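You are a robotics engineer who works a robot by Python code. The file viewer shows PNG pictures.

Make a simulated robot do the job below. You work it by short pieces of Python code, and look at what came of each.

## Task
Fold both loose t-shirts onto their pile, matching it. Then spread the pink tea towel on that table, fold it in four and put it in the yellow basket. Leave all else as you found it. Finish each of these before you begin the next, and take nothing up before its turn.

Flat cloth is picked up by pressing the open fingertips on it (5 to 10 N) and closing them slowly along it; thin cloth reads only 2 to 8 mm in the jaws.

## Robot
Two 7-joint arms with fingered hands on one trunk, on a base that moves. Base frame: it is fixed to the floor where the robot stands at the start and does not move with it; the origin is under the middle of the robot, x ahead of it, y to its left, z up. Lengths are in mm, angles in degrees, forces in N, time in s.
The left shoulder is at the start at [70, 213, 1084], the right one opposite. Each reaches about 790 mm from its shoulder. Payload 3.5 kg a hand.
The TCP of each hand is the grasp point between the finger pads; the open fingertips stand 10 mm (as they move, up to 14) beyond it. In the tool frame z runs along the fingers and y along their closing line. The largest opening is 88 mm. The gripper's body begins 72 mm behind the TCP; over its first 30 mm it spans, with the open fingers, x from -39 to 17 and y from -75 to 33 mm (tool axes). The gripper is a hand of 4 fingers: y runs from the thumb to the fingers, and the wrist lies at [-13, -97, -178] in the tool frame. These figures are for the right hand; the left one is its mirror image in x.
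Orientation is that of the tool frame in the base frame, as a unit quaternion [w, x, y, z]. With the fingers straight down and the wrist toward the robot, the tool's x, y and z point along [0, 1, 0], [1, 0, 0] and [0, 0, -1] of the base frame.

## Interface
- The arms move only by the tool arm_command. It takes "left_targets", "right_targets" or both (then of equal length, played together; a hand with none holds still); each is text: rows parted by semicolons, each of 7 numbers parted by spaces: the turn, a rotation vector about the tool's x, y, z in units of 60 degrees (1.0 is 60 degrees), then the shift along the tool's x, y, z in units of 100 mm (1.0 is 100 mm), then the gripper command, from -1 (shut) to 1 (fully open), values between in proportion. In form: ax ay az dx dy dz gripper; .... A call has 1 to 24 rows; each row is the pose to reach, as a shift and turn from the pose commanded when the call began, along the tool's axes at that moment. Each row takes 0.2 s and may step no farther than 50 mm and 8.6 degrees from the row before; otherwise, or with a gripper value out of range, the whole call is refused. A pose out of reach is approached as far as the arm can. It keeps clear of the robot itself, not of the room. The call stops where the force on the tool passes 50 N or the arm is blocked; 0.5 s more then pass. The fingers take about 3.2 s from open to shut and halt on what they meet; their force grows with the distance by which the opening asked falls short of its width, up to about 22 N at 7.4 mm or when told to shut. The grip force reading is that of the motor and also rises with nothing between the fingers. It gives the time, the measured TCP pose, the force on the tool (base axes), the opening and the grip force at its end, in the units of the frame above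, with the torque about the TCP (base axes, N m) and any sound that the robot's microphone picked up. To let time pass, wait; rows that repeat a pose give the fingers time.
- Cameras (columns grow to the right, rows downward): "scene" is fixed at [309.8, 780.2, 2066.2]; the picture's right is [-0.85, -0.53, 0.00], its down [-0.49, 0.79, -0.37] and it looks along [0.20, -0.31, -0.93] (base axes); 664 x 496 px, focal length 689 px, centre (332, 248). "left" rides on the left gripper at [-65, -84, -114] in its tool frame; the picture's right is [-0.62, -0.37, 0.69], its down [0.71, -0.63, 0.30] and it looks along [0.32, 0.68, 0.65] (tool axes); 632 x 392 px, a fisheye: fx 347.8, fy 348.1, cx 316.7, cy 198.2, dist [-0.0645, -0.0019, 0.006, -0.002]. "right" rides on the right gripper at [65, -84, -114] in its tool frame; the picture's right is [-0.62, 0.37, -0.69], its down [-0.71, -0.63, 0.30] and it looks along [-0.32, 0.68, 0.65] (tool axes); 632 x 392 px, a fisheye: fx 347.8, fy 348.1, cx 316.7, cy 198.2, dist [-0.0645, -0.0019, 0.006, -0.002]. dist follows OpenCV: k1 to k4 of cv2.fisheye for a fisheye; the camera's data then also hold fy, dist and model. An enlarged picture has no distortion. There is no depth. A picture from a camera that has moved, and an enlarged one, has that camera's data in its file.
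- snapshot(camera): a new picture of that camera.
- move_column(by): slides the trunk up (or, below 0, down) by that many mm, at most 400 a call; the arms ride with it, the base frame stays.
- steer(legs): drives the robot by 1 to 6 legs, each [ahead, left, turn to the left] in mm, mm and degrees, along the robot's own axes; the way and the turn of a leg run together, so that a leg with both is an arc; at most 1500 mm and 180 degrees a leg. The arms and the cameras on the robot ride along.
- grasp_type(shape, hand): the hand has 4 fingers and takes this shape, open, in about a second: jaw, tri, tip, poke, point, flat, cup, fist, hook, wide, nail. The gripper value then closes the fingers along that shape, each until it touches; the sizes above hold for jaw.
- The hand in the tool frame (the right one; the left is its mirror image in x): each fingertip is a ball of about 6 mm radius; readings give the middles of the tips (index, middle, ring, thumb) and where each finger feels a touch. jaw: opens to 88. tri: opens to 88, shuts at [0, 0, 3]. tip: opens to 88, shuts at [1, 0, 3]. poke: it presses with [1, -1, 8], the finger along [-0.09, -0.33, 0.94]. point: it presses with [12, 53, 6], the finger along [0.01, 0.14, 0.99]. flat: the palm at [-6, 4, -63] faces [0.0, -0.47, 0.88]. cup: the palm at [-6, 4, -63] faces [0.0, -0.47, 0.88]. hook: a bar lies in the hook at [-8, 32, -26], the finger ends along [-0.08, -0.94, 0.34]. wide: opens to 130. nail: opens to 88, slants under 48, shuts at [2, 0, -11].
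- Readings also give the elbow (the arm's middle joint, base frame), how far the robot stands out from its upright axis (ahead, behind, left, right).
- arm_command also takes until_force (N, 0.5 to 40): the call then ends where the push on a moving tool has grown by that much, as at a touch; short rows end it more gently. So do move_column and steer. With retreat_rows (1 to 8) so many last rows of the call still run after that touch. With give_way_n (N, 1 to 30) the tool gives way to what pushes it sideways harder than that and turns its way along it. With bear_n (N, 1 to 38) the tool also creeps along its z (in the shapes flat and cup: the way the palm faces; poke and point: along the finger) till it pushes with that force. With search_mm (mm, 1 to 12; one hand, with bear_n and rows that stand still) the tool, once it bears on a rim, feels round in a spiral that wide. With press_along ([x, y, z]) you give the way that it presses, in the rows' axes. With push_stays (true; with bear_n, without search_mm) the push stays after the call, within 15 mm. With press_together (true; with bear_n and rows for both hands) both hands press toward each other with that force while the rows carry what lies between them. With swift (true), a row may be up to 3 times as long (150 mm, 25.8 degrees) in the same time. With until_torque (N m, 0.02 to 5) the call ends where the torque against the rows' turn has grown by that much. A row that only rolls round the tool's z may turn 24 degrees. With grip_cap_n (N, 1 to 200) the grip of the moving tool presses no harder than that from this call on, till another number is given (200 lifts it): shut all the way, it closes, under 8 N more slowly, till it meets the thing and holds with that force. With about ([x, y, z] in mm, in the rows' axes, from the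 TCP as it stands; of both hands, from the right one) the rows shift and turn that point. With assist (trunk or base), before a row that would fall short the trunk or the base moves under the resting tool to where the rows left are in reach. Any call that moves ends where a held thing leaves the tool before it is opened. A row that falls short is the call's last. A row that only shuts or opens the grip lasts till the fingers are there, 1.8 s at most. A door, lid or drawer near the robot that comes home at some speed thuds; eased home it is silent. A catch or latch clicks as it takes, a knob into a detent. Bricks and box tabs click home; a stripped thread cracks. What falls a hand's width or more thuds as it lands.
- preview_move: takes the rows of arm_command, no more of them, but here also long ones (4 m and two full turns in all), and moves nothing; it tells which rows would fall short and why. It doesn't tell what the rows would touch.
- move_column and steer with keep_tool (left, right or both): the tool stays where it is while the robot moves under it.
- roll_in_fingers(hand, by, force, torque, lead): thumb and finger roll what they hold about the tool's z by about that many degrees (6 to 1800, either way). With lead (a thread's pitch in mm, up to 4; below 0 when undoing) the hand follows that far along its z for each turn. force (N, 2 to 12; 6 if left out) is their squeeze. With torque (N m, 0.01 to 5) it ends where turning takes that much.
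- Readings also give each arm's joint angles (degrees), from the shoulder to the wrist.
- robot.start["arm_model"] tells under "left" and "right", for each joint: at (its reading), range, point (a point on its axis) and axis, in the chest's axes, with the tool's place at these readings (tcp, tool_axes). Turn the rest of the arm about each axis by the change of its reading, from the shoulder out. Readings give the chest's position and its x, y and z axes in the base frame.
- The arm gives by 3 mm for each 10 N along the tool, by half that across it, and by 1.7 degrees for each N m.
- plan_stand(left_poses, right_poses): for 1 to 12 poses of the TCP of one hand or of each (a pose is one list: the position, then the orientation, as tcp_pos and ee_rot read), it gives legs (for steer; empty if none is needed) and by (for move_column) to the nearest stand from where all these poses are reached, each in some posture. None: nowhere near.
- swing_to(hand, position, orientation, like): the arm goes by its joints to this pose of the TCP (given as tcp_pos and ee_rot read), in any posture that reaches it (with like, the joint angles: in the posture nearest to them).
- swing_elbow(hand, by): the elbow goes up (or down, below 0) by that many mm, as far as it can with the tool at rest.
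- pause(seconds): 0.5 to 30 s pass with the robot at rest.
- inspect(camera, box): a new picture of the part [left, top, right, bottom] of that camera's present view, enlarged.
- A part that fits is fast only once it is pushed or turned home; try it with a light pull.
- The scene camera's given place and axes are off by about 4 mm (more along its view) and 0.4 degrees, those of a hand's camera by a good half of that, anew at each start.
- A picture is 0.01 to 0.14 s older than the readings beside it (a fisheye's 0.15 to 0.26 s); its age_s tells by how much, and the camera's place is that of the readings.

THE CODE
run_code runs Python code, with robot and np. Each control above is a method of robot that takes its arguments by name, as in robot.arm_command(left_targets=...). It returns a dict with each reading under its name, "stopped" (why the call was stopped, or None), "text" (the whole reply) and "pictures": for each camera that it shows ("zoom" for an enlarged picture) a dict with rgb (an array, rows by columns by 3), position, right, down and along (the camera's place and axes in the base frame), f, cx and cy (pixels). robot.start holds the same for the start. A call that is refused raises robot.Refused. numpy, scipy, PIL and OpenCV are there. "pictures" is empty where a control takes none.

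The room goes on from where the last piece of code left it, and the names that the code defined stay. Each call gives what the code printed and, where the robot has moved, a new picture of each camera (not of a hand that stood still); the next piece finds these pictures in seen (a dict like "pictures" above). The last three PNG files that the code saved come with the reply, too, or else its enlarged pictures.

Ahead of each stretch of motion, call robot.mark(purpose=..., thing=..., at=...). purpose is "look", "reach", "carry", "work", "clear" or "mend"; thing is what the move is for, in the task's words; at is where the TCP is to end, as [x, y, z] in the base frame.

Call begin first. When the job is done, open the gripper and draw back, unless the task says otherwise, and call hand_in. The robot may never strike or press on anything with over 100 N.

Request:
begin()

```text
The code runs in /workdir/runs/start0.
time: 0.0
left_tcp_pos: [321.0, 460.7, 1037.8]
left_ee_rot: [0.003, 0.706, 0.708, -0.001]
left_wrist_force: [0.0, 0.0, 0.0]
left_ft_torque: [0.0, 0.0, 0.0]
left_finger_gap: 87.6
left_grasp_force: 0.1
left_shape: jaw
left_fingertips: [[-5.4, 49.6, 1.5], [9.3, 49.6, 3.3], [23.3, 50.4, -0.2], [-0.2, -49.6, 0.7]]
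left_joint angles: [154.0, 2.8, -88.2, 120.5, -73.2, -21.2, -35.6]
left_elbow: [199.0, 255.9, 1346.9]
right_tcp_pos: [552.6, 36.6, 1072.4]
right_ee_rot: [0.0, 0.705, 0.71, -0.002]
right_wrist_force: [0.0, 0.0, 0.0]
right_ft_torque: [0.0, 0.0, 0.0]
right_finger_gap: 87.6
right_grasp_force: 0.1
right_shape: jaw
right_fingertips: [[5.0, 48.6, 2.1], [-9.4, 49.9, 3.5], [-23.0, 50.3, 0.7], [0.9, -49.9, 1.1]]
right_joint angles: [142.3, -6.5, 56.6, 74.6, 59.3, -23.7, -7.2]
right_elbow: [259.9, -154.9, 1303.9]
trunk travel left (down, up): [-647.0, 193.0]
robot x, y, heading: [0.8, -1.4, -0.1]
stands out: [620.0, 260.0, 520.0, 270.0]
chest position: [2.9, 1.5, 1084.1]
chest axes: [[1.0, 0.0, -0.0026], [0.0, 1.0, -0.0015], [0.0026, 0.0015, 1.0]]
at 0 s; pictures: scene, right, left
```

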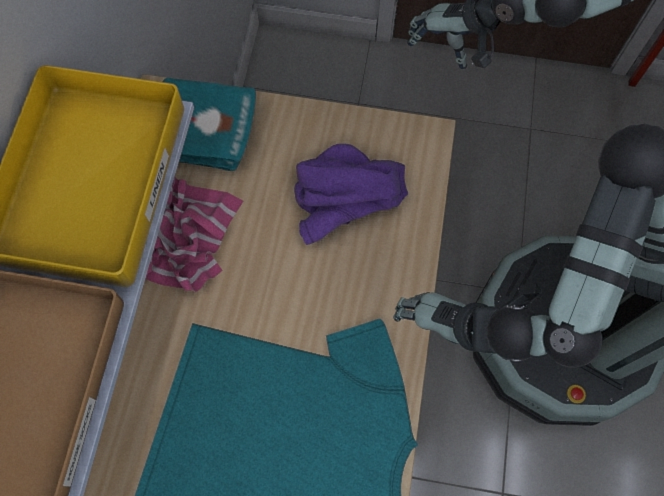

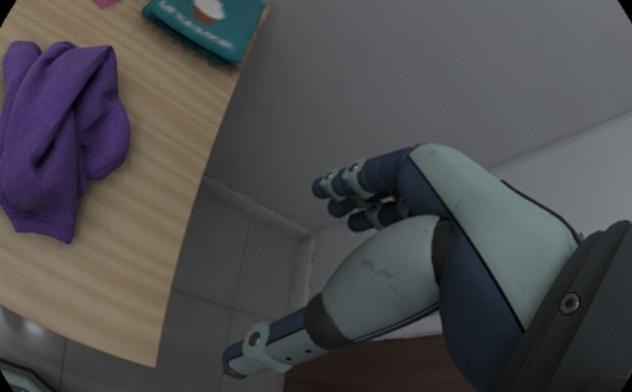

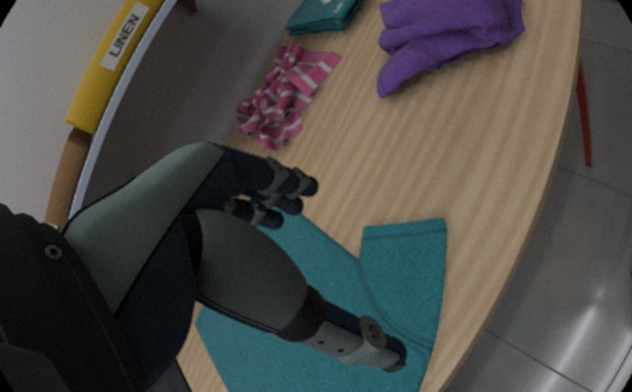

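```python
import json, numpy as np
from PIL import Image
print(robot.start.keys())
print(robot.start['text'])
print(robot.start['arm_model'])
for k,p in robot.start['pictures'].items():
    print(k,{a:b for a,b in p.items() if a!='rgb'})
s=robot.snapshot(camera='scene')
im=Image.fromarray(s['pictures']['scene']['rgb']).resize((1328,992),Image.LANCZOS); im.save('s0.png')
r=robot.inspect(camera='scene',box=[140,60,290,190])
Image.fromarray(r['pictures']['zoom']['rgb']).save('z0.png')
print({a:b for a,b in r['pictures']['zoom'].items() if a!='rgb'}, r['pictures']['zoom']['rgb'].shape)
r=robot.inspect(camera='right',box=[120,0,290,90])
Image.fromarray(r['pictures']['zoom']['rgb']).save('z1.png')
```

```text
dict_keys(['stopped', 'text', 'time', 'left_tcp_pos', 'left_ee_rot', 'left_wrist_force', 'left_ft_torque', 'left_finger_gap', 'left_grasp_force', 'left_shape', 'left_fingertips', 'left_joint angles', 'left_elbow', 'right_tcp_pos', 'right_ee_rot', 'right_wrist_force', 'right_ft_torque', 'right_finger_gap', 'right_grasp_force', 'right_shape', 'right_fingertips', 'right_joint angles', 'right_elbow', 'trunk travel left (down, up)', 'robot x, y, heading', 'stands out', 'chest position', 'chest axes', 'pictures', 'arm_model'])
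time: 0.0
left_tcp_pos: [321.0, 460.7, 1037.8]
left_ee_rot: [0.003, 0.706, 0.708, -0.001]
left_wrist_force: [0.0, 0.0, 0.0]
left_ft_torque: [0.0, 0.0, 0.0]
left_finger_gap: 87.6
left_grasp_force: 0.1
left_shape: jaw
left_fingertips: [[-5.4, 49.6, 1.5], [9.3, 49.6, 3.3], [23.3, 50.4, -0.2], [-0.2, -49.6, 0.7]]
left_joint angles: [154.0, 2.8, -88.2, 120.5, -73.2, -21.2, -35.6]
left_elbow: [199.0, 255.9, 1346.9]
right_tcp_pos: [552.6, 36.6, 1072.4]
right_ee_rot: [0.0, 0.705, 0.71, -0.002]
right_wrist_force: [0.0, 0.0, 0.0]
right_ft_torque: [0.0, 0.0, 0.0]
right_finger_gap: 87.6
right_grasp_force: 0.1
right_shape: jaw
right_fingertips: [[5.0, 48.6, 2.1], [-9.4, 49.9, 3.5], [-23.0, 50.3, 0.7], [0.9, -49.9, 1.1]]
right_joint angles: [142.3, -6.5, 56.6, 74.6, 59.3, -23.7, -7.2]
right_elbow: [259.9, -154.9, 1303.9]
trunk travel left (down, up): [-647.0, 193.0]
robot x, y, heading: [0.8, -1.4, -0.1]
stands out: [620.0, 260.0, 520.0, 270.0]
chest position: [2.9, 1.5, 1084.1]
chest axes: [[1.0, 0.0, -0.0026], [0.0, 1.0, -0.0015], [0.0026, 0.0015, 1.0]]
{'left': {'at': [153.98, 2.75, -88.2, 120.46, -73.24, -21.19, -35.63], 'range': [[-66.0, 170.0], [-23.0, 147.0], [-147.0, 147.0], [2.0, 144.0], [-84.0, 84.0], [-115.0, 115.0], [-172.0, 172.0]], 'point': [[67.2, 143.8, 0.6], [67.2, 211.3, 0.7], [105.8, 215.4, 80.2], [196.1, 253.9, 264.3], [159.4, 455.2, 174.3], [217.3, 470.5, 133.7], [250.8, 470.5, 90.1]], 'axis': [[0.0, -1.0, -0.0015], [-0.8998, -0.0007, 0.4364], [-0.4359, -0.0466, -0.8988], [-0.9, 0.0307, 0.4349], [0.3794, 0.5464, 0.7467], [0.4651, -0.8103, 0.3566], [-0.6086, -0.0001, 0.7935]], 'slides': [False, False, False, False, False, False, False], 'tcp': [315.7, 457.8, -43.2], 'tool_axes': [[-0.0035, 1.0, -0.0026], [1.0, 0.0035, 0.0085], [0.0085, -0.0025, -1.0]]}, 'right': {'at':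 [142.32, -6.54, 56.61, 74.61, 59.28, -23.68, -7.2], 'range': [[-66.0, 170.0], [-23.0, 147.0], [-147.0, 147.0], [2.0, 144.0], [-84.0, 84.0], [-115.0, 115.0], [-172.0, 172.0]], 'point': [[67.2, -147.0, 0.1], [67.2, -214.5, 0.0], [120.8, -204.5, 69.8], [256.8, -157.2, 220.7], [387.2, 23.5, 204.6], [450.1, 20.3, 169.2], [483.3, 20.4, 125.3]], 'axis': [[0.0, -1.0, -0.0015], [0.793, 0.0009, -0.6093], [0.6053, 0.1127, 0.788], [-0.7003, 0.546, 0.4598], [-0.4832, 0.1115, -0.8684], [-0.0939, -0.9927, -0.0753], [0.603, 0.0034, -0.7977]], 'slides': [False, False, False, False, False, False, False], 'tcp': [547.2, 33.4, -8.5], 'tool_axes': [[-0.0062, 1.0, -0.0004], [1.0, 0.0062, 0.0016], [0.0016, -0.0003, -1.0]]}}
scene {'position': array([ 309.8,  780.2, 2066.2]), 'right': array([-0.8472, -0.5313,  0.    ]), 'down': array([-0.4941,  0.7879, -0.3675]), 'along': array([ 0.1952, -0.3113, -0.93  ]), 'f': 688.7, 'cx': 332.0, 'cy': 248.0, 'age_s': 0.088}
right {'position': array([ 469.1,  100.5, 1185.9]), 'right': array([ 0.3739, -0.6158,  0.6935]), 'down': array([-0.627 , -0.7188, -0.3002]), 'along': array([ 0.6834, -0.3226, -0.6548]), 'f': 347.8, 'cx': 316.7, 'cy': 198.2, 'fy': 348.1, 'dist': array([-0.0645, -0.0019,  0.006 , -0.002 ]), 'model': 'fisheye', 'age_s': 0.212}
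left {'position': array([ 237. ,  396.6, 1152.3]), 'right': array([-0.3638, -0.6247, -0.6909]), 'down': array([-0.6308,  0.711 , -0.3107]), 'along': array([ 0.6853,  0.3229, -0.6527]), 'f': 347.8, 'cx': 316.7, 'cy': 198.2, 'fy': 348.1, 'dist': array([-0.0645, -0.0019,  0.006 , -0.002 ]), 'model': 'fisheye', 'age_s': 0.213}
{'position': array([ 309.8,  780.2, 2066.2]), 'right': array([-0.8472, -0.5313,  0.    ]), 'down': array([-0.4941,  0.7879, -0.3675]), 'along': array([ 0.1952, -0.3113, -0.93  ]), 'f': 2627.6, 'cx': 778.4, 'cy': 717.3, 'age_s': 0.088} (496, 664, 3)
at 0 s; pictures: s0.png, z0.png, z1.png
```

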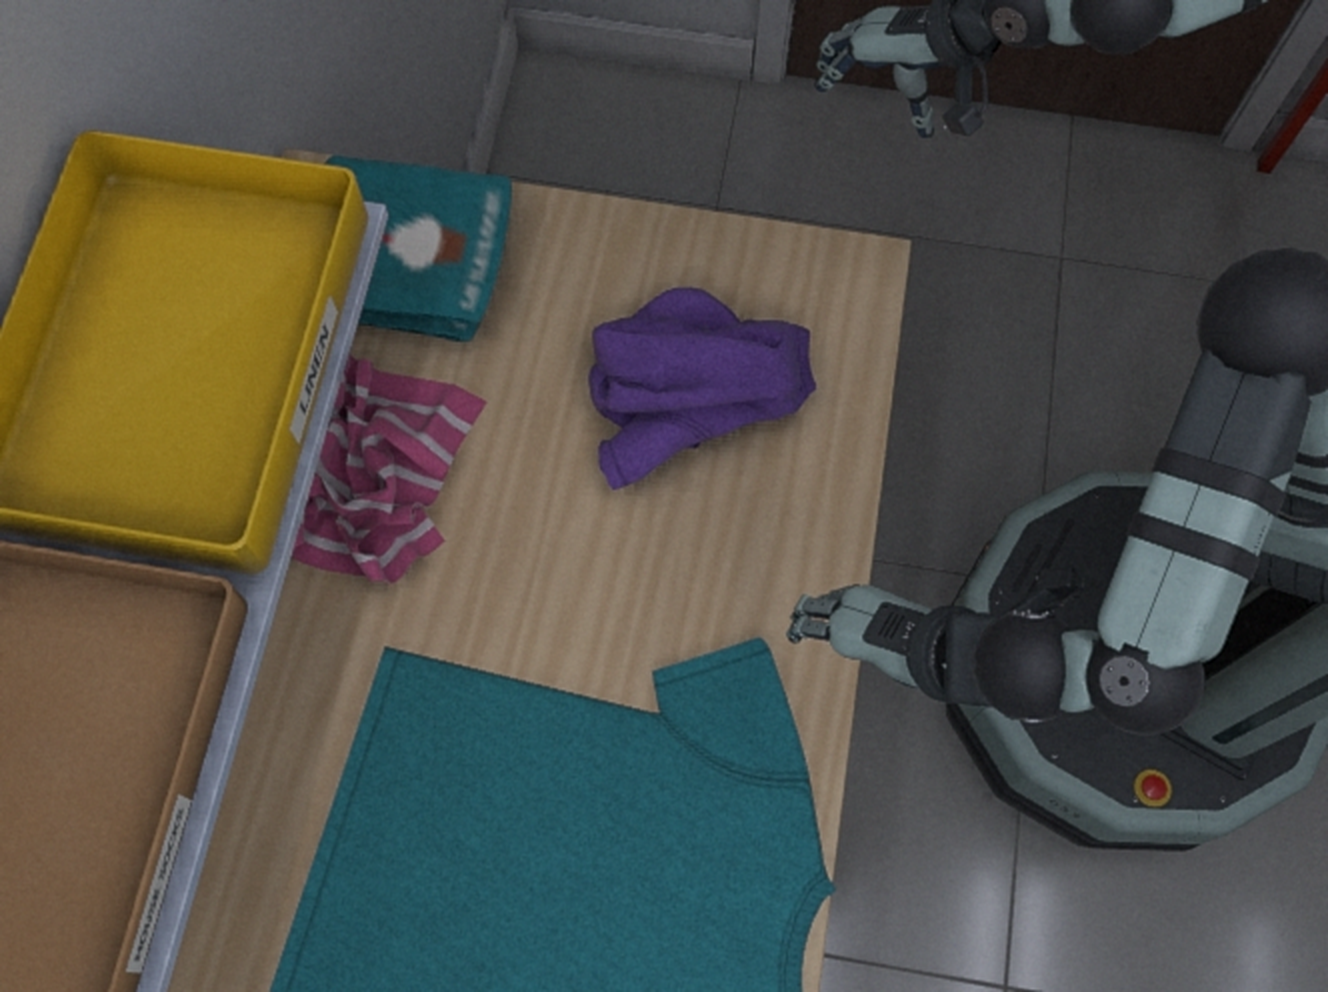

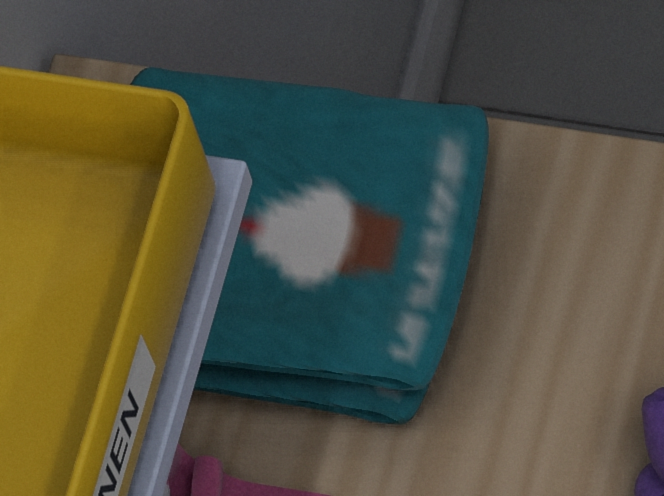

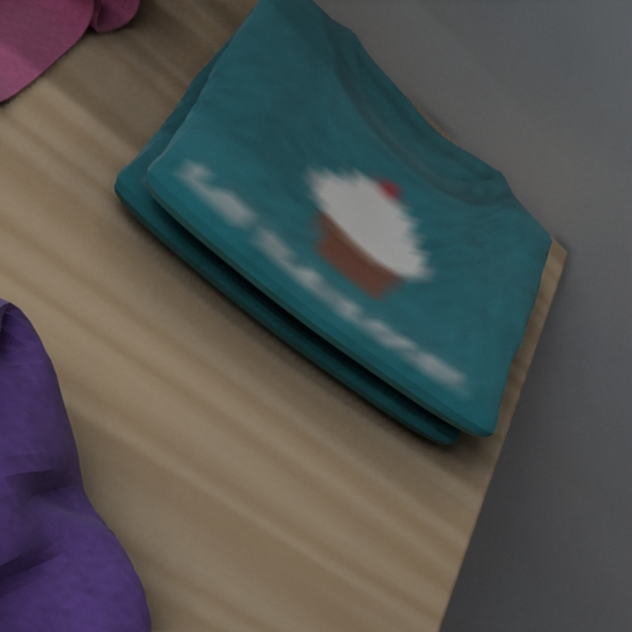

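```python
import cv2
from scipy.spatial.transform import Rotation as Rot
def ray(p,u,v):
    x=(u-p['cx'])/p['f']; y=(v-p['cy'])/p.get('fy',p['f'])
    if p.get('model')=='fisheye':
        td=np.hypot(x,y); k=p['dist']; t=td
        for _ in range(20):
            t=td/(1+k[0]*t**2+k[1]*t**4+k[2]*t**6+k[3]*t**8)
        s=np.sin(t)/max(td,1e-9)
        d=x*s*np.array(p['right'])+y*s*np.array(p['down'])+np.cos(t)*np.array(p['along'])
    else:
        d=x*np.array(p['right'])+y*np.array(p['down'])+np.array(p['along'])
    return np.array(p['position'],float),d/np.linalg.norm(d)
def onz(p,u,v,z):
    o,d=ray(p,u,v); return o+d*(z-o[2])/d[2]
def proj(p,P):
    P=np.asarray(P,float); q=P-np.array(p['position'])
    x=q@np.array(p['right']); y=q@np.array(p['down']); z=q@np.array(p['along'])
    if p.get('model')=='fisheye':
        r=np.hypot(x,y); t=np.arctan2(r,z); k=p['dist']
        td=t*(1+k[0]*t**2+k[1]*t**4+k[2]*t**6+k[3]*t**8)
        s=td/np.maximum(r,1e-9)
        return np.stack([p['cx']+p['f']*x*s,p['cy']+p['fy']*y*s],-1)
    return np.stack([p['cx']+p['f']*x/z,p['cy']+p['f']*y/z],-1)
def tri(*obs):
    A=np.zeros((3,3));b=np.zeros(3);R=[]
    for p,u,v in obs:
        o,d=ray(p,u,v);M=np.eye(3)-np.outer(d,d);A+=M;b+=M@o;R.append((o,M))
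    X=np.linalg.solve(A,b)
    return X.round(1),[round(float(np.linalg.norm(M@(X-o))),1) for o,M in R]
P0=robot.start['pictures']; S,Rc,Lc=P0['scene'],P0['right'],P0['left']
print('table near right corner',tri((S,455.5,120),(Rc,156,367)))
print('sleeve corner',tri((S,382,319.5),(Lc,444,218.5)))
print('sleeve corner2',tri((S,327,335.5),(Lc,364,227)))
print('towel corner',tri((S,243,201),(Lc,342,57),(Rc,103,8)))
print('table far corner',tri((S,141.5,75),(Rc,270,7)))
print('purple sleeve',tri((S,307,244),(Lc,383,97)))
for n in ['left','right']:
    Image.fromarray(P0[n]['rgb']).resize((1264,784),Image.LANCZOS).save(n+'0.png')
r=robot.inspect(camera='scene',box=[150,280,440,496])
Image.fromarray(r['pictures']['zoom']['rgb']).save('z0.png')
```

```text
table near right corner (array([500.3, -15.5, 827.9]), [3.8, 3.8])
sleeve corner (array([414. , 438.5, 826.2]), [2.0, 2.0])
sleeve corner2 (array([483.6, 519.3, 827.9]), [2.7, 2.7])
towel corner (array([771.7, 374.9, 823.2]), [3.1, 1.5, 3.7])
table far corner (array([1130.1,  244.9,  819.7]), [4.1, 4.1])
purple sleeve (array([614.8, 385.8, 826.7]), [1.8, 1.8])
at 0 s; pictures: left0.png, right0.png, z0.png
```

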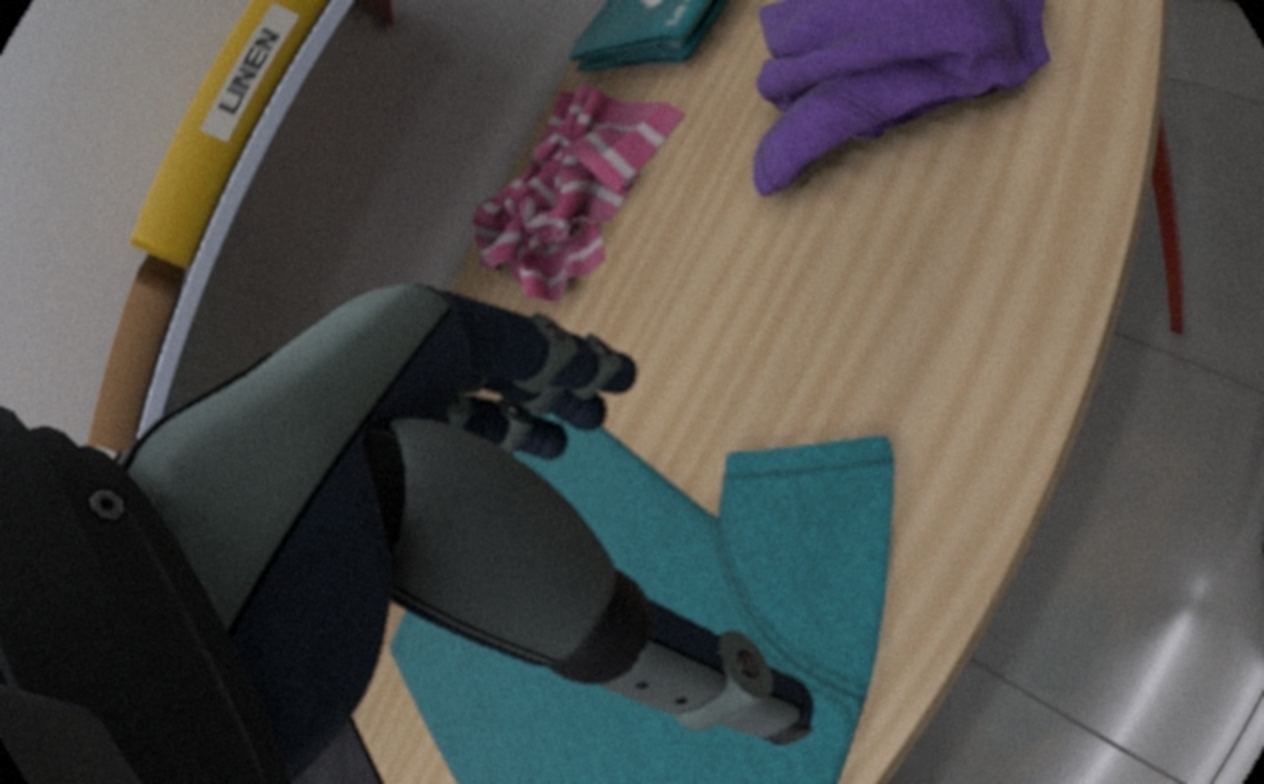

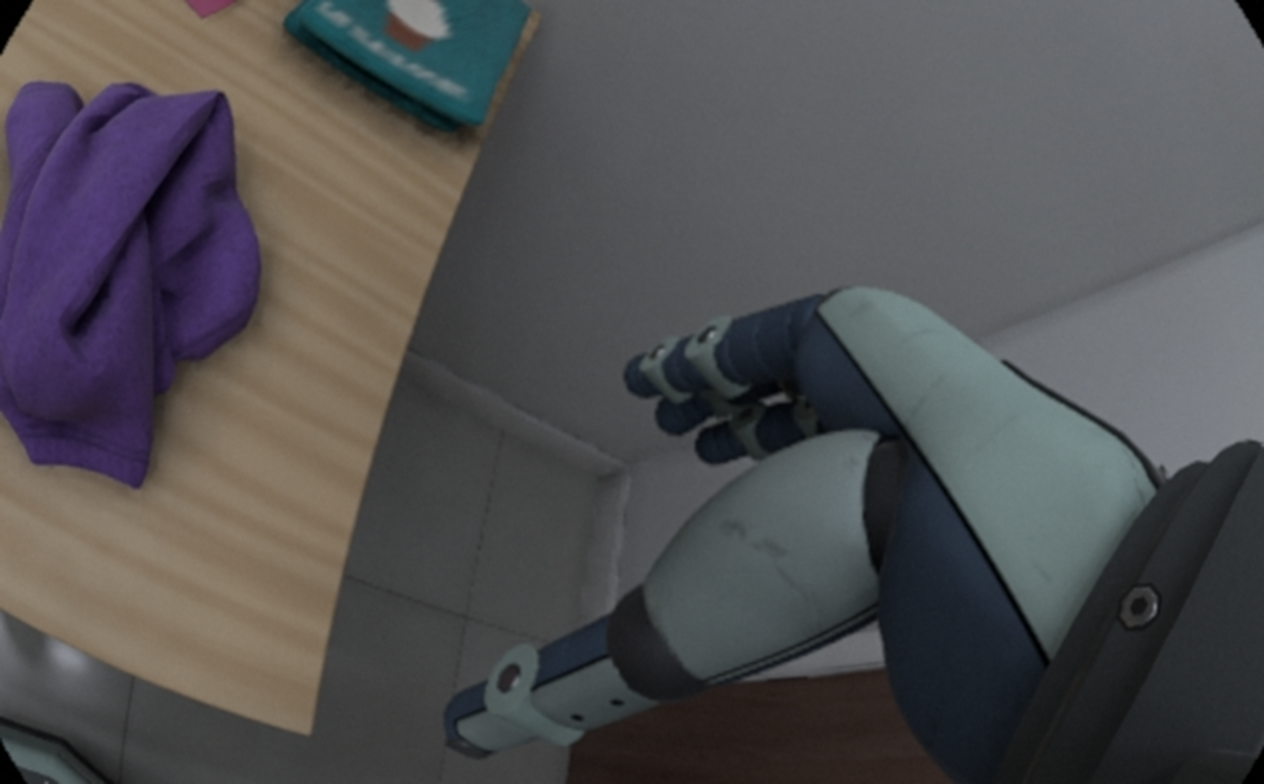

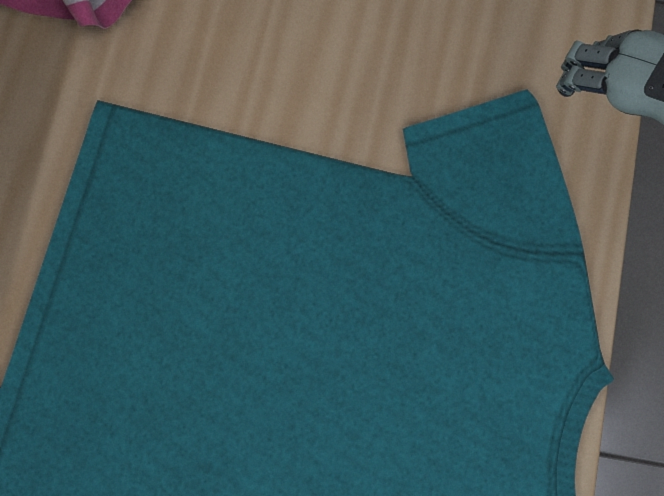

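```python
ZT=825.
for uv in [(455.5,120),(141.5,75),(410,496),(430,310),(260,91)]:
    print(uv,onz(S,*uv,ZT).round(1))
a=onz(S,455.5,120,ZT); b=onz(S,410,496,ZT); d=b-a; print(np.degrees(np.arctan2(d[1],d[0]))-90)
b=onz(S,141.5,75,ZT); d=b-a; print(np.degrees(np.arctan2(d[1],d[0])),np.linalg.norm(d))
```

```text
(455.5, 120) [504.4 -16.4 825. ]
(141.5, 75) [1130.2  243.4  825. ]
(410, 496) [217.9 677.7 825. ]
(430, 310) [348.7 373.  825. ]
(260, 91) [891.2 141.6 825. ]
22.433418988695536
22.54809365045643 677.5376137553585
at 0 s; pictures: none, as the robot has not moved
```

```python
from PIL import ImageDraw
TH=np.radians(22.45); O=np.array([503.,-16.,0]); EA=np.array([np.cos(TH),np.sin(TH),0]); EB=np.array([-np.sin(TH),np.cos(TH),0]); EZ=np.array([0,0,1.])
def W(a,b,z): return O+a*EA+b*EB+z*EZ
def T(P):
    q=np.asarray(P,float)-O; return np.array([q@EA,q@EB,q[2]])
def ortho(p,z=ZT,ar=(-100,750),br=(-100,1400),sc=1.0,grid=100,name=None,gain=1.0):
    # up = +a, left = +b
    H=int((ar[1]-ar[0])*sc); Wd=int((br[1]-br[0])*sc)
    aa=ar[1]-(np.arange(H)+.5)/sc; bb=br[1]-(np.arange(Wd)+.5)/sc
    P=O+aa[:,None,None]*EA+bb[None,:,None]*EB+z*EZ
    uv=proj(p,P).astype(np.float32)
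    back=((P-np.array(p['position']))@np.array(p['along']))<=0
    uv[back]=-10
    im=cv2.remap(p['rgb'],uv[...,0]-0.5,uv[...,1]-0.5,cv2.INTER_CUBIC)
    im=Image.fromarray(np.clip(im*gain,0,255).astype(np.uint8))
    if grid:
        d=ImageDraw.Draw(im,'RGBA')
        for a in range(int(np.ceil(ar[0]/grid))*grid,int(ar[1])+1,grid):
            y=(ar[1]-a)*sc; d.line([(0,y),(Wd,y)],fill=(255,255,255,60)); d.text((2,y+1),str(a),fill=(255,255,0,255))
        for b in range(int(np.ceil(br[0]/grid))*grid,int(br[1])+1,grid):
            x=(br[1]-b)*sc; d.line([(x,0),(x,H)],fill=(255,255,255,60)); d.text((x+2,2),str(b),fill=(255,255,0,255))
    if name: im.save(name)
    return im
ortho(S,name='o1.png',gain=1.3);ortho(Lc,name='o2.png',br=(-100,1700),sc=0.8,gain=1.2);ortho(Rc,name='o3.png',br=(-100,500),sc=1.2,gain=1.2)
print(T([0,0,0]))
```

```text
[-458.7691741   206.87156619    0.        ]
at 0 s; pictures: o1.png, o2.png, o3.png
```

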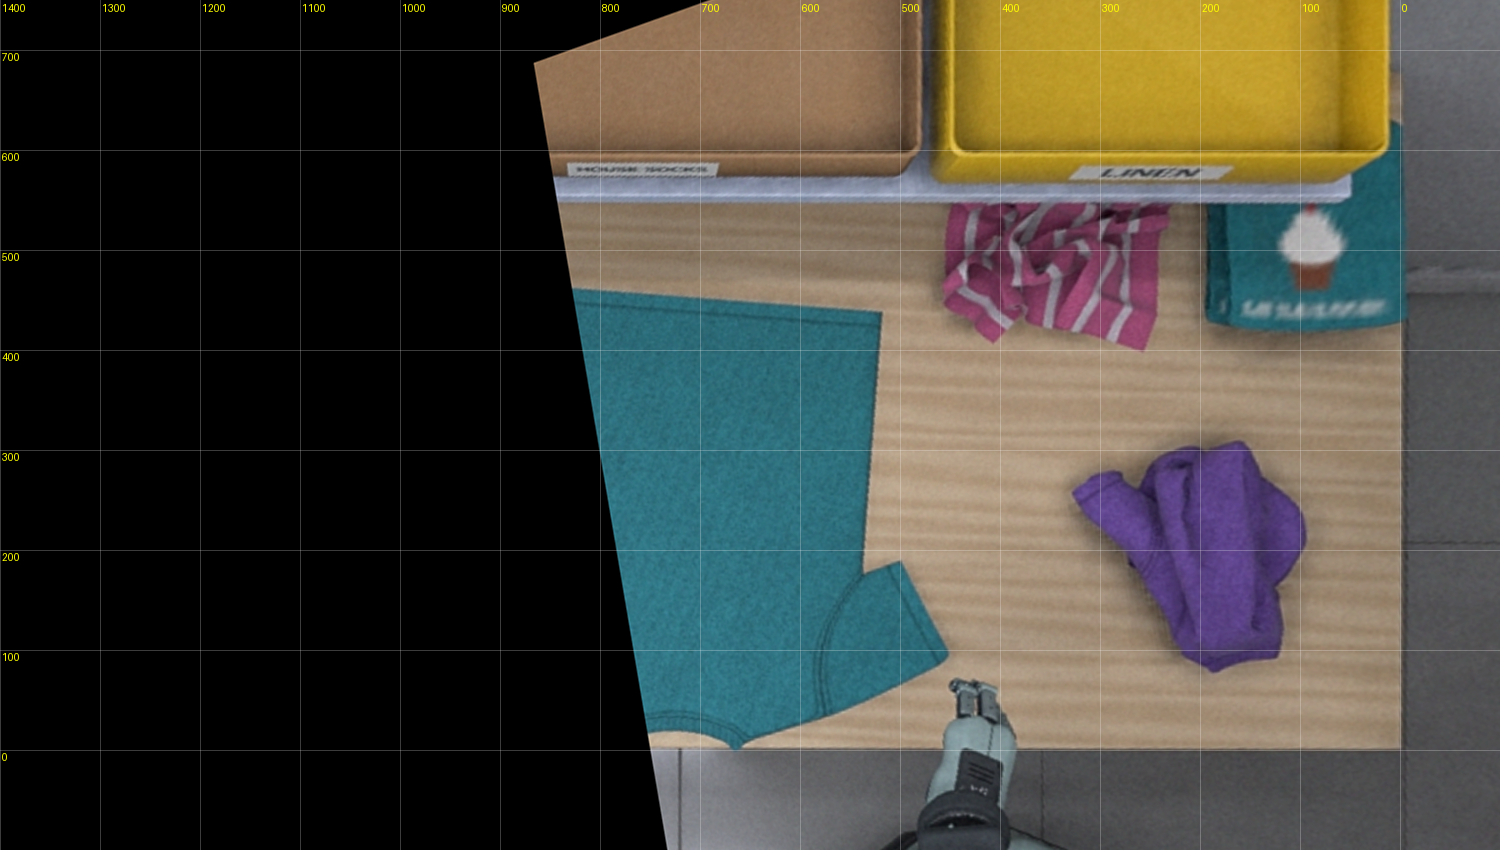

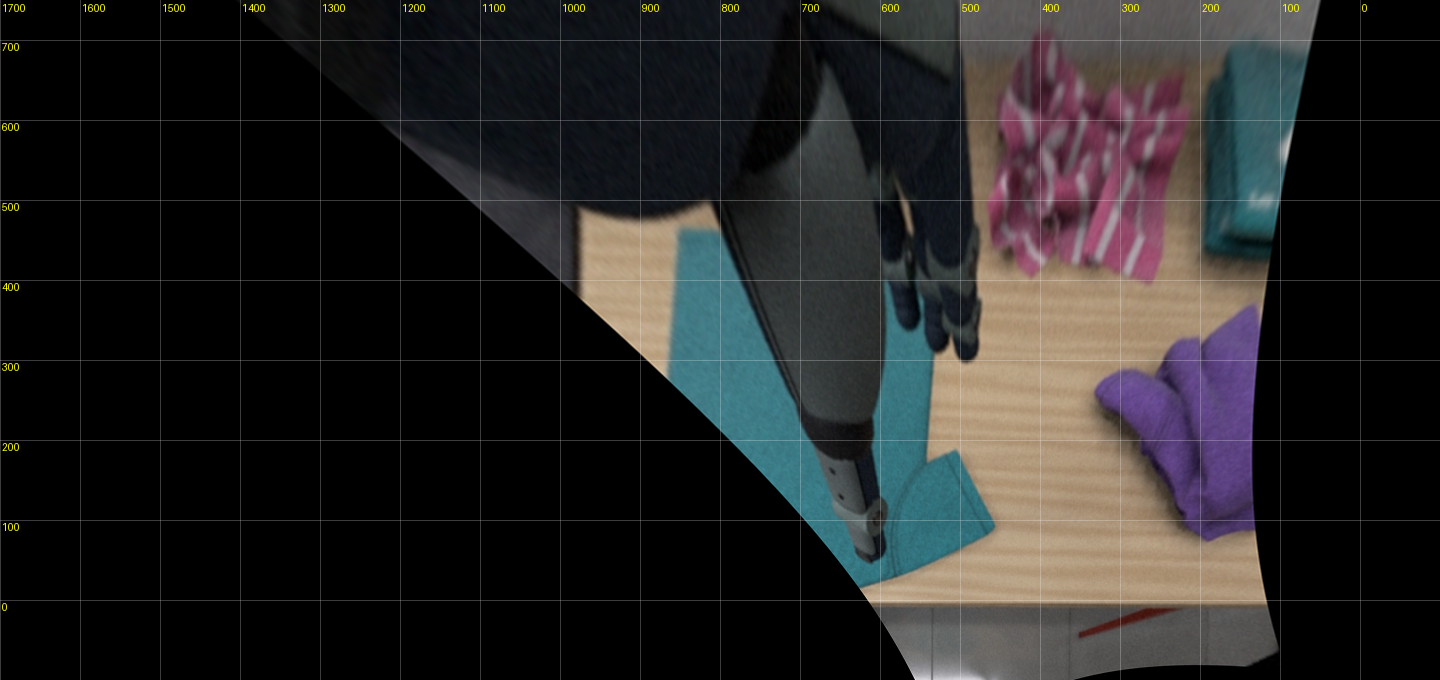

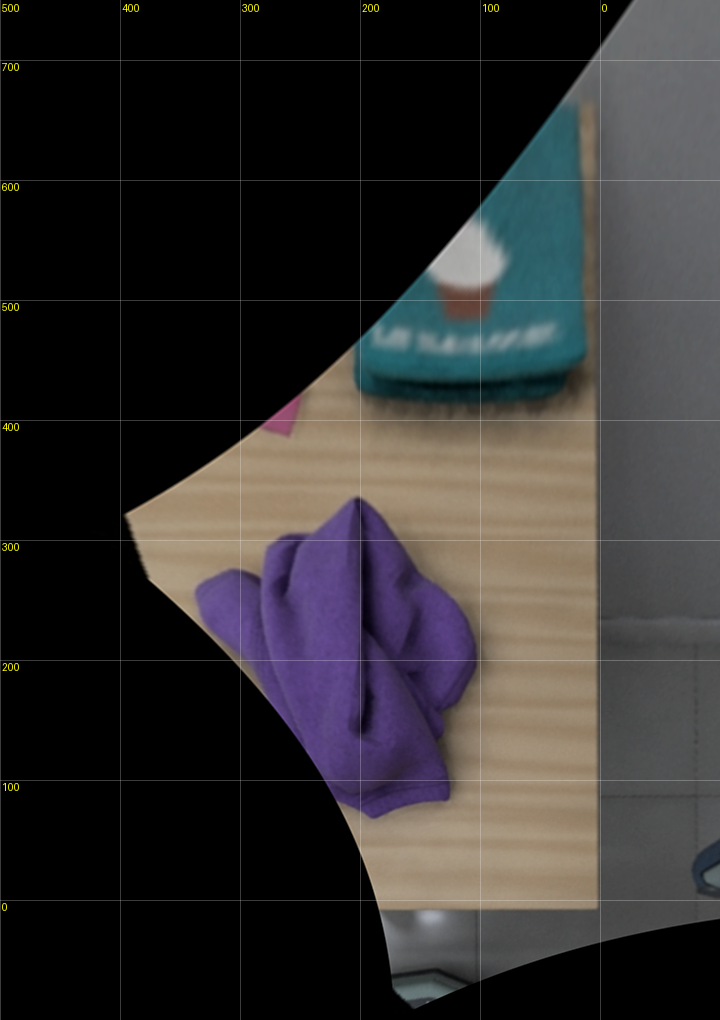

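```python
def zoom(cam,box,name=None,gain=1.0):
    r=robot.inspect(camera=cam,box=box); p=r['pictures']['zoom']
    if name: Image.fromarray(np.clip(p['rgb']*gain,0,255).astype(np.uint8)).save(name)
    return p
za=zoom('scene',[110,110,230,250],'z0.png',1.3)
zb=zoom('left',[50,0,200,150],'z1.png',1.3)
zc=zoom('left',[220,0,380,160],'z2.png',1.3)
```

```text
at 0 s; pictures: z0.png, z1.png, z2.png
```

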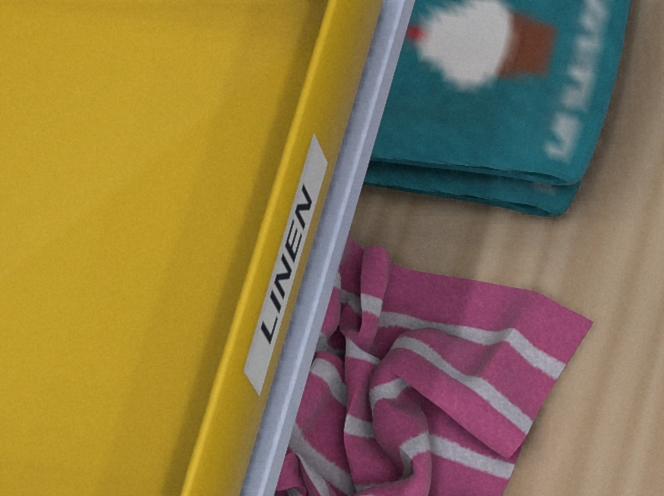

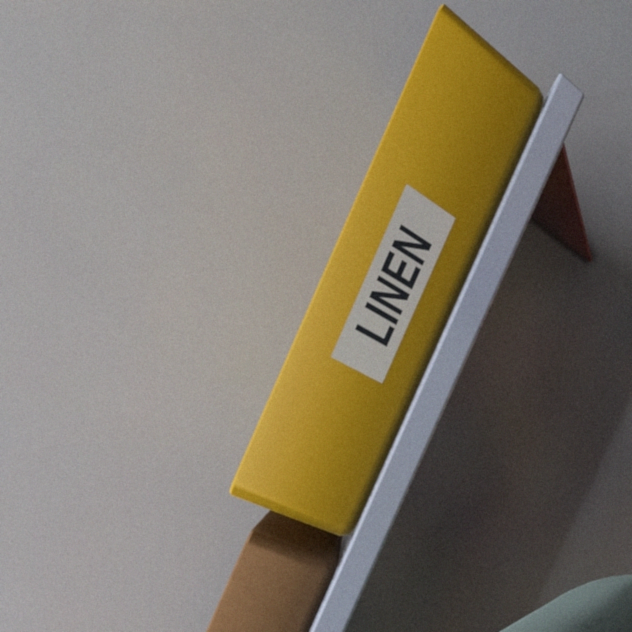

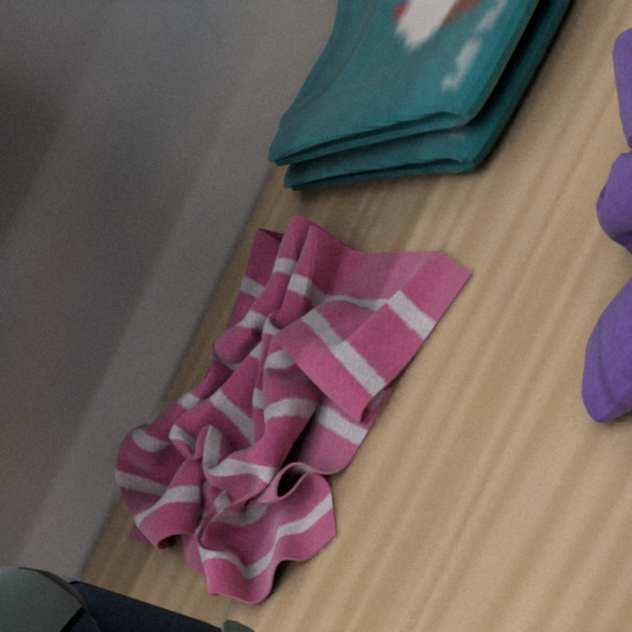

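```python
def tt(*o):
    X,e=tri(*o); return T(X).round(0),e
print('label TR',tt((za,314,134),(zb,407,185)))
print('label BR',tt((za,328,164),(zb,455,218)))
print('label TL',tt((za,244,373),(zb,331,357)))
print('label BL',tt((za,259,395),(zb,382,383)))
print('shelf corner top',tt((S,193,103),(zb,560,73)))
print('basket rim R',tt((S,176,85),(zb,443,5)))
print('basket rim L',tt((S,123,277),(zb,232,490)))
print('pile near left top',tt((za,581,180),(zc,470,113)))
print('pile near left bottom',tt((za,563,214),(zc,472,168)))
print('cherry',tt((za,414,33),(zc,399,12)))
zr=zoom('right',[120,0,290,90])
print('cherry',tt((za,414,33),(zr,390,189)))
print('pile near left top',tt((za,581,180),(zr,150,172)))
print('pile near right top',tt((S,255,89),(zr,495,433)))
print('pile far right top',tt((S,165,78),(zr,551,238)))
for uv in [(270,160)]:
    print(T(onz(zc,*uv,850)))
print(T(onz(zc,286,185,830)))
for uv in [(150,172),(495,433),(551,238),(310,0),(265,0),(505,178),(352,33)]: print(uv,T(onz(zr,*uv,852)).round())
for uv in [(42,67),(176,85),(123,277),(0,258)]: print(uv,T(onz(S,*uv,1255)).round())
```

```text
label TR (array([ 454.,  350., 1177.]), [1.3, 1.3])
label BR (array([ 453.,  349., 1152.]), [1.2, 1.2])
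label TL (array([ 453.,  460., 1177.]), [1.4, 1.4])
label BL (array([ 454.,  459., 1151.]), [2.0, 2.0])
shelf corner top (array([ 446.,  241., 1134.]), [0.7, 0.7])
basket rim R (array([ 458.,  251., 1194.]), [1.5, 1.5])
basket rim L (array([ 453.,  557., 1192.]), [0.2, 0.2])
pile near left top (array([417., 186., 854.]), [1.8, 1.8])
pile near left bottom (array([428., 199., 832.]), [2.8, 2.8])
cherry (array([531., 110., 859.]), [0.9, 0.9])
cherry (array([530., 112., 856.]), [3.9, 3.9])
pile near left top (array([414., 189., 859.]), [3.1, 3.1])
pile near right top (array([422.,  17., 856.]), [2.2, 2.2])
pile far right top (array([613.,  23., 855.]), [3.9, 3.9])
[628.52949576 189.25208269 850.        ]
[634.14356718 192.70476157 830.        ]
(150, 172) [419. 192. 852.]
(495, 433) [424.  18. 852.]
(551, 238) [613.  26. 852.]
(310, 0) [615. 189. 852.]
(265, 0) [584. 202. 852.]
(505, 178) [626.  65. 852.]
(352, 33) [622. 167. 852.]
(42, 67) [ 629.  291. 1255.]
(176, 85) [ 435.  289. 1255.]
(123, 277) [ 429.  576. 1255.]
(0, 258) [ 589.  577. 1255.]
at 0 s; pictures: 009_zoom.png
```

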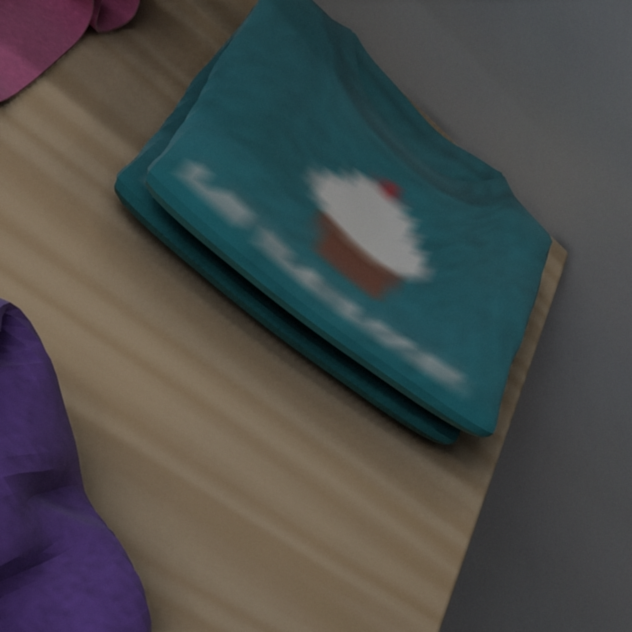

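```python
zd=zoom('scene',[440,200,664,440],'z0.png',1.8)
ortho(S,z=0,ar=(-1100,400),br=(-900,1000),sc=0.6,name='o1.png',gain=1.6)
for z in (150,250,350):
    print(z,[onz(S,u,v,z).round()[:2] for u,v in [(474,350),(500,270),(555,237),(545,422),(600,423),(576,394),(600,368)]])
print(proj(S,[[0,0,300],[0,0,800],[0,0,1084],[70,213,1084],[100,0,825],[150,0,825],[200,0,825]]).round())
```

```text
150 [array([207., 188.]), array([254., -66.]), array([ 162., -248.]), array([-49., 262.]), array([-177.,  185.]), array([-89., 148.]), array([-115.,   46.])]
250 [array([213., 219.]), array([257., -22.]), array([ 170., -194.]), array([-31., 289.]), array([-152.,  216.]), array([-68., 181.]), array([-93.,  85.])]
350 [array([218., 250.]), array([260.,  23.]), array([ 178., -141.]), array([-12., 316.]), array([-126.,  247.]), array([-47., 214.]), array([-71., 123.])]
[[587. 319.]
 [675. 250.]
 [757. 185.]
 [665. 269.]
 [633. 220.]
 [609. 208.]
 [586. 196.]]
at 0 s; pictures: z0.png, o1.png
```

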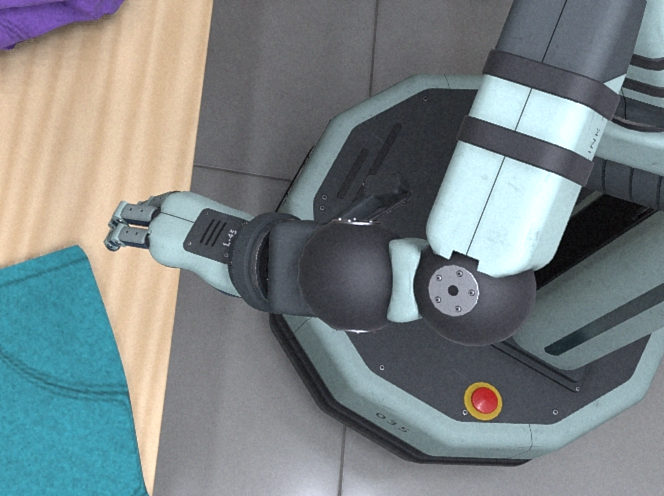

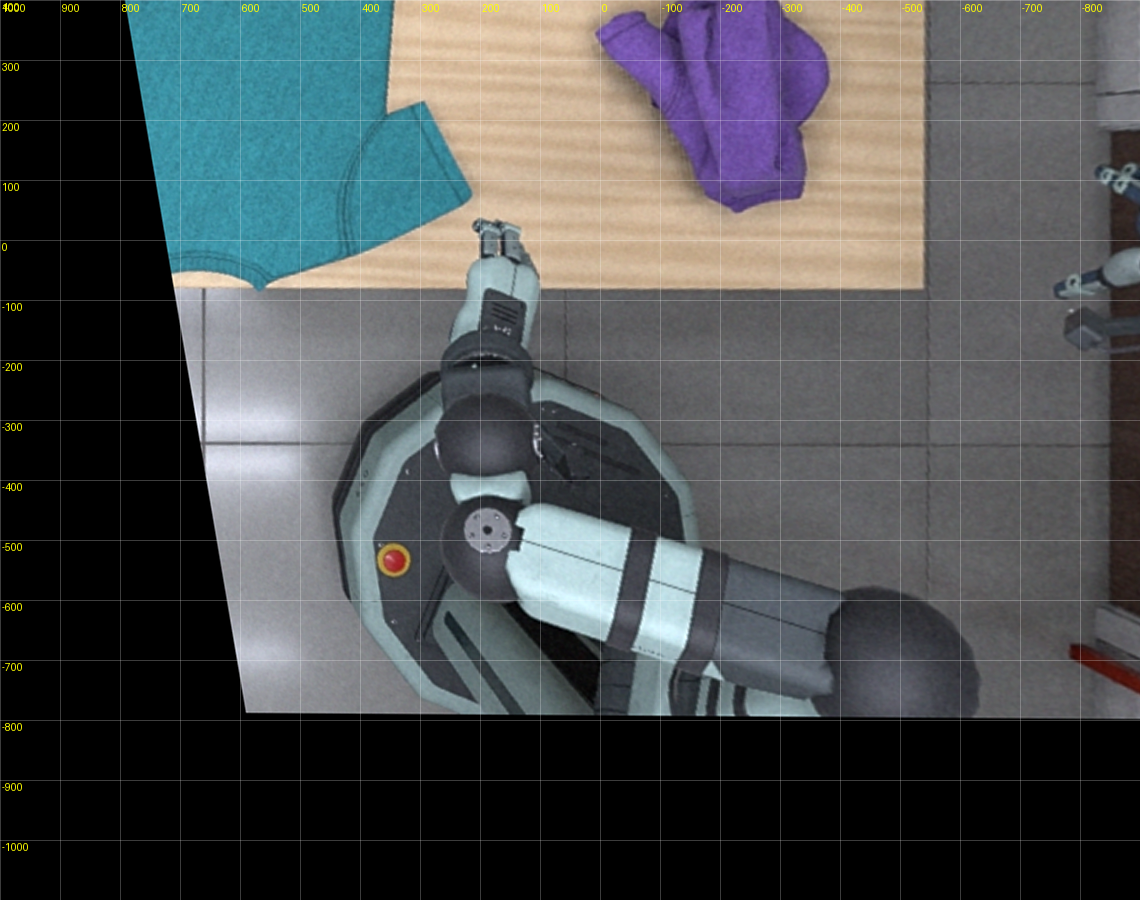

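```python
AM=robot.start['arm_model']
def rotm(ax,ang):
    ax=np.asarray(ax,float); ax=ax/np.linalg.norm(ax); K=np.array([[0,-ax[2],ax[1]],[ax[2],0,-ax[0]],[-ax[1],ax[0],0]])
    return np.eye(3)+np.sin(ang)*K+(1-np.cos(ang))*K@K
def fk(h,q):
    m=AM[h]; R=np.eye(3); t=np.zeros(3); pts=[];axs=[]
    for i in range(7):
        p=np.array(m['point'][i]); a=np.array(m['axis'][i])
        pts.append(R@p+t); axs.append(R@a)
        Ri=rotm(a,np.radians(q[i]-m['at'][i])); t=R@(p-Ri@p)+t; R=R@Ri
    return R@np.array(m['tcp'])+t, R@np.array(m['tool_axes']).T, np.array(pts), np.array(axs)
def ik(h,p,Rt,q0,it=60,marg=3):
    q=np.array(q0,float); lo,hi=np.array(AM[h]['range']).T; lo=lo+marg; hi=hi-marg
    for _ in range(it):
        x,R,pts,axs=fk(h,q)
        e=np.r_[p-x,200*Rot.from_matrix(Rt@R.T).as_rotvec()]
        if np.linalg.norm(e)<0.5: break
        J=np.r_[np.cross(axs,x-pts).T,200*axs.T]
        n=np.linalg.norm(e); ee=e*min(1,80/n)
        act=np.ones(7)
        for _2 in range(3):
            Ja=J*act; dq=np.degrees(Ja.T@np.linalg.solve(Ja@Ja.T+100*np.eye(6),ee))
            bad=((q+dq<lo)&(q<=lo+1e-6))|((q+dq>hi)&(q>=hi-1e-6))
            if not bad.any(): break
            act[bad]=0
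        q=np.clip(q+dq,lo,hi)
    x,R,pts,axs=fk(h,q)
    return q,np.linalg.norm(np.r_[p-x,200*Rot.from_matrix(Rt@R.T).as_rotvec()]),pts
R0=np.array([[0,1,0],[1,0,0],[0,0,-1.]]).T
def Rt_(yaw=0,pitch=0,roll=0):
    # in table axes. yaw: tool y heading from +a toward +b; pitch>0: fingers point forward (along tool y); roll about tool y
    return rotm([0,0,1],np.radians(yaw))@R0@rotm([1,0,0],-np.radians(pitch))@rotm([0,1,0],np.radians(roll))
print(Rt_(0,20)[:,2], Rt_(0,0,20)[:,2])
for h in ('left','right'):
    x,R,pts,axs=fk(h,AM[h]['at']); print(h,[ (R.T@(p-x)).round() for p in pts[3:]], np.linalg.norm(pts[3]-pts[1]),np.linalg.norm(pts[5]-pts[3]),np.linalg.norm(pts[4]-pts[3]))
    x,R,pts,axs=fk(h,[0,0,0,0,0,0,0]); print(x.round(),pts.round(),axs.round(2),R.round(2))
```

```text
[ 0.34202014  0.         -0.93969262] [ 0.          0.34202014 -0.93969262]
left [array([-204., -118., -308.]), array([  -3., -154., -219.]), array([  13.,  -97., -178.]), array([  13.,  -64., -134.])] 296.50451935847457 253.81363241559743 223.5365294532417
[  39.  200. -789.] [[  67.  144.    1.]
 [  67.  211.    1.]
 [  67.  211.  -88.]
 [  39.  212. -294.]
 [  68.  212. -516.]
 [  69.  212. -588.]
 [  69.  212. -643.]] [[ 0. -1. -0.]
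 [ 1. -0.  0.]
 [-0. -0.  1.]
 [ 0.  1.  0.]
 [ 1.  0.  0.]
 [ 0. -1. -0.]
 [-0. -0.  1.]] [[-0.   0.8 -0.6]
 [ 1.   0.   0. ]
 [ 0.  -0.6 -0.8]]
right [array([-189., -291., -230.]), array([  -9., -160., -213.]), array([ -13.,  -97., -178.]), array([ -13.,  -64., -134.])] 296.54669109602287 267.4385723862585 223.4185757720248
[  39. -201. -789.] [[  67. -147.    0.]
 [  67. -214.   -0.]
 [  67. -214.  -89.]
 [  39. -214. -295.]
 [  68. -214. -517.]
 [  69. -214. -589.]
 [  69. -214. -644.]] [[ 0. -1. -0.]
 [-1. -0. -0.]
 [ 0.  0. -1.]
 [ 0.  1.  0.]
 [-1.  0. -0.]
 [-0. -1. -0.]
 [ 0.  0. -1.]] [[-0.   0.8 -0.6]
 [ 1.   0.   0. ]
 [ 0.  -0.6 -0.8]]
at 0 s; pictures: none, as the robot has not moved
```

```python
import time
# all planning in table axes (a,b,z). stand=(a,b,heading,chest z)
def to_chest(st,p,R):
    Rz=rotm([0,0,1],np.radians(st[2])); return Rz.T@(np.asarray(p,float)-np.array([st[0],st[1],st[3]])),Rz.T@R
def from_chest(st,P):
    Rz=rotm([0,0,1],np.radians(st[2])); return P@Rz.T+np.array([st[0],st[1],st[3]])
rng=np.random.default_rng(0)
def sols(h,st,p,R,n=25):
    pc,Rc_=to_chest(st,p,R); lo,hi=np.array(AM[h]['range']).T; out=[]
    for i in range(n):
        q,e,pts=ik(h,pc,Rc_,lo+(hi-lo)*(0.15+0.7*rng.random(7)),it=50)
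        if e<1.5: out.append((q,from_chest(st,pts),np.min(np.minimum(q-lo,hi-q))))
    return out
def show(h,st,p,R,n=25,k=3):
    s=sols(h,st,p,R,n); s.sort(key=lambda x:-x[2])
    print(h,np.round(p),len(s),'sols')
    for q,P,m in s[:k]: print('   q',q.round(),'elbow',P[3].round(),'wrist',P[5].round(),'marg',round(m))
t0=time.time()
st=(-190,680,0,1130)
show('right',st,(100,480,835),Rt_(86))
show('right',st,(120,765,850),Rt_(86,-25))
show('left',st,(415,548,835),Rt_(-70,0,10))
show('left',st,(428,655,850),Rt_(-80,20,10))
print(time.time()-t0)
```

```text
right [100 480 835] 12 sols
   q [ 120.   -2.  -39.  136.  -69.   -7. -112.] elbow [ 145.  457. 1257.] wrist [ 106.  383. 1013.] marg 8
   q [ 127.    8.  -30.  136.  -53.   -8. -113.] elbow [ 125.  410. 1283.] wrist [ 106.  383. 1013.] marg 8
   q [  65.   81.  101.  136.   53.   -8. -123.] elbow [ -52.  179. 1103.] wrist [ 106.  383. 1013.] marg 8
right [120 765 850] 10 sols
   q [105.  -7.  73. 105.  58.  -5. -64.] elbow [ 160.  527. 1197.] wrist [ 132.  752. 1052.] marg 16
   q [ 95.  -5.  83. 103.  71.   1. -68.] elbow [ 168.  518. 1152.] wrist [ 132.  751. 1052.] marg 13
   q [ 92.  -4.  87. 102.  75.   3. -70.] elbow [ 169.  517. 1137.] wrist [ 132.  751. 1052.] marg 9
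left [415 548 835] 15 sols
   q [ 90. -12.  65.  40.  33. -16. -96.] elbow [ 161.  805. 1117.] wrist [ 364.  633. 1012.] marg 11
   q [ 90. -12.  62.  41.  31. -17. -94.] elbow [ 161.  805. 1120.] wrist [ 364.  633. 1012.] marg 11
   q [  84.  -12.   83.   33.   44.   -8. -114.] elbow [ 158.  800. 1099.] wrist [ 364.  633. 1012.] marg 11
left [428 655 850] 14 sols
   q [  85.   19.   72.   61.   13.  -25. -111.] elbow [ 163.  961. 1096.] wrist [383. 801. 983.] marg 42
   q [  89.   17.   59.   62.    2.  -26. -101.] elbow [ 166.  954. 1113.] wrist [383. 801. 983.] marg 40
   q [ 91.  16.  53.  62.  -5. -26. -95.] elbow [ 168.  949. 1121.] wrist [383. 801. 983.] marg 39
1.0017266273498535
at 0 s; pictures: none, as the robot has not moved
```

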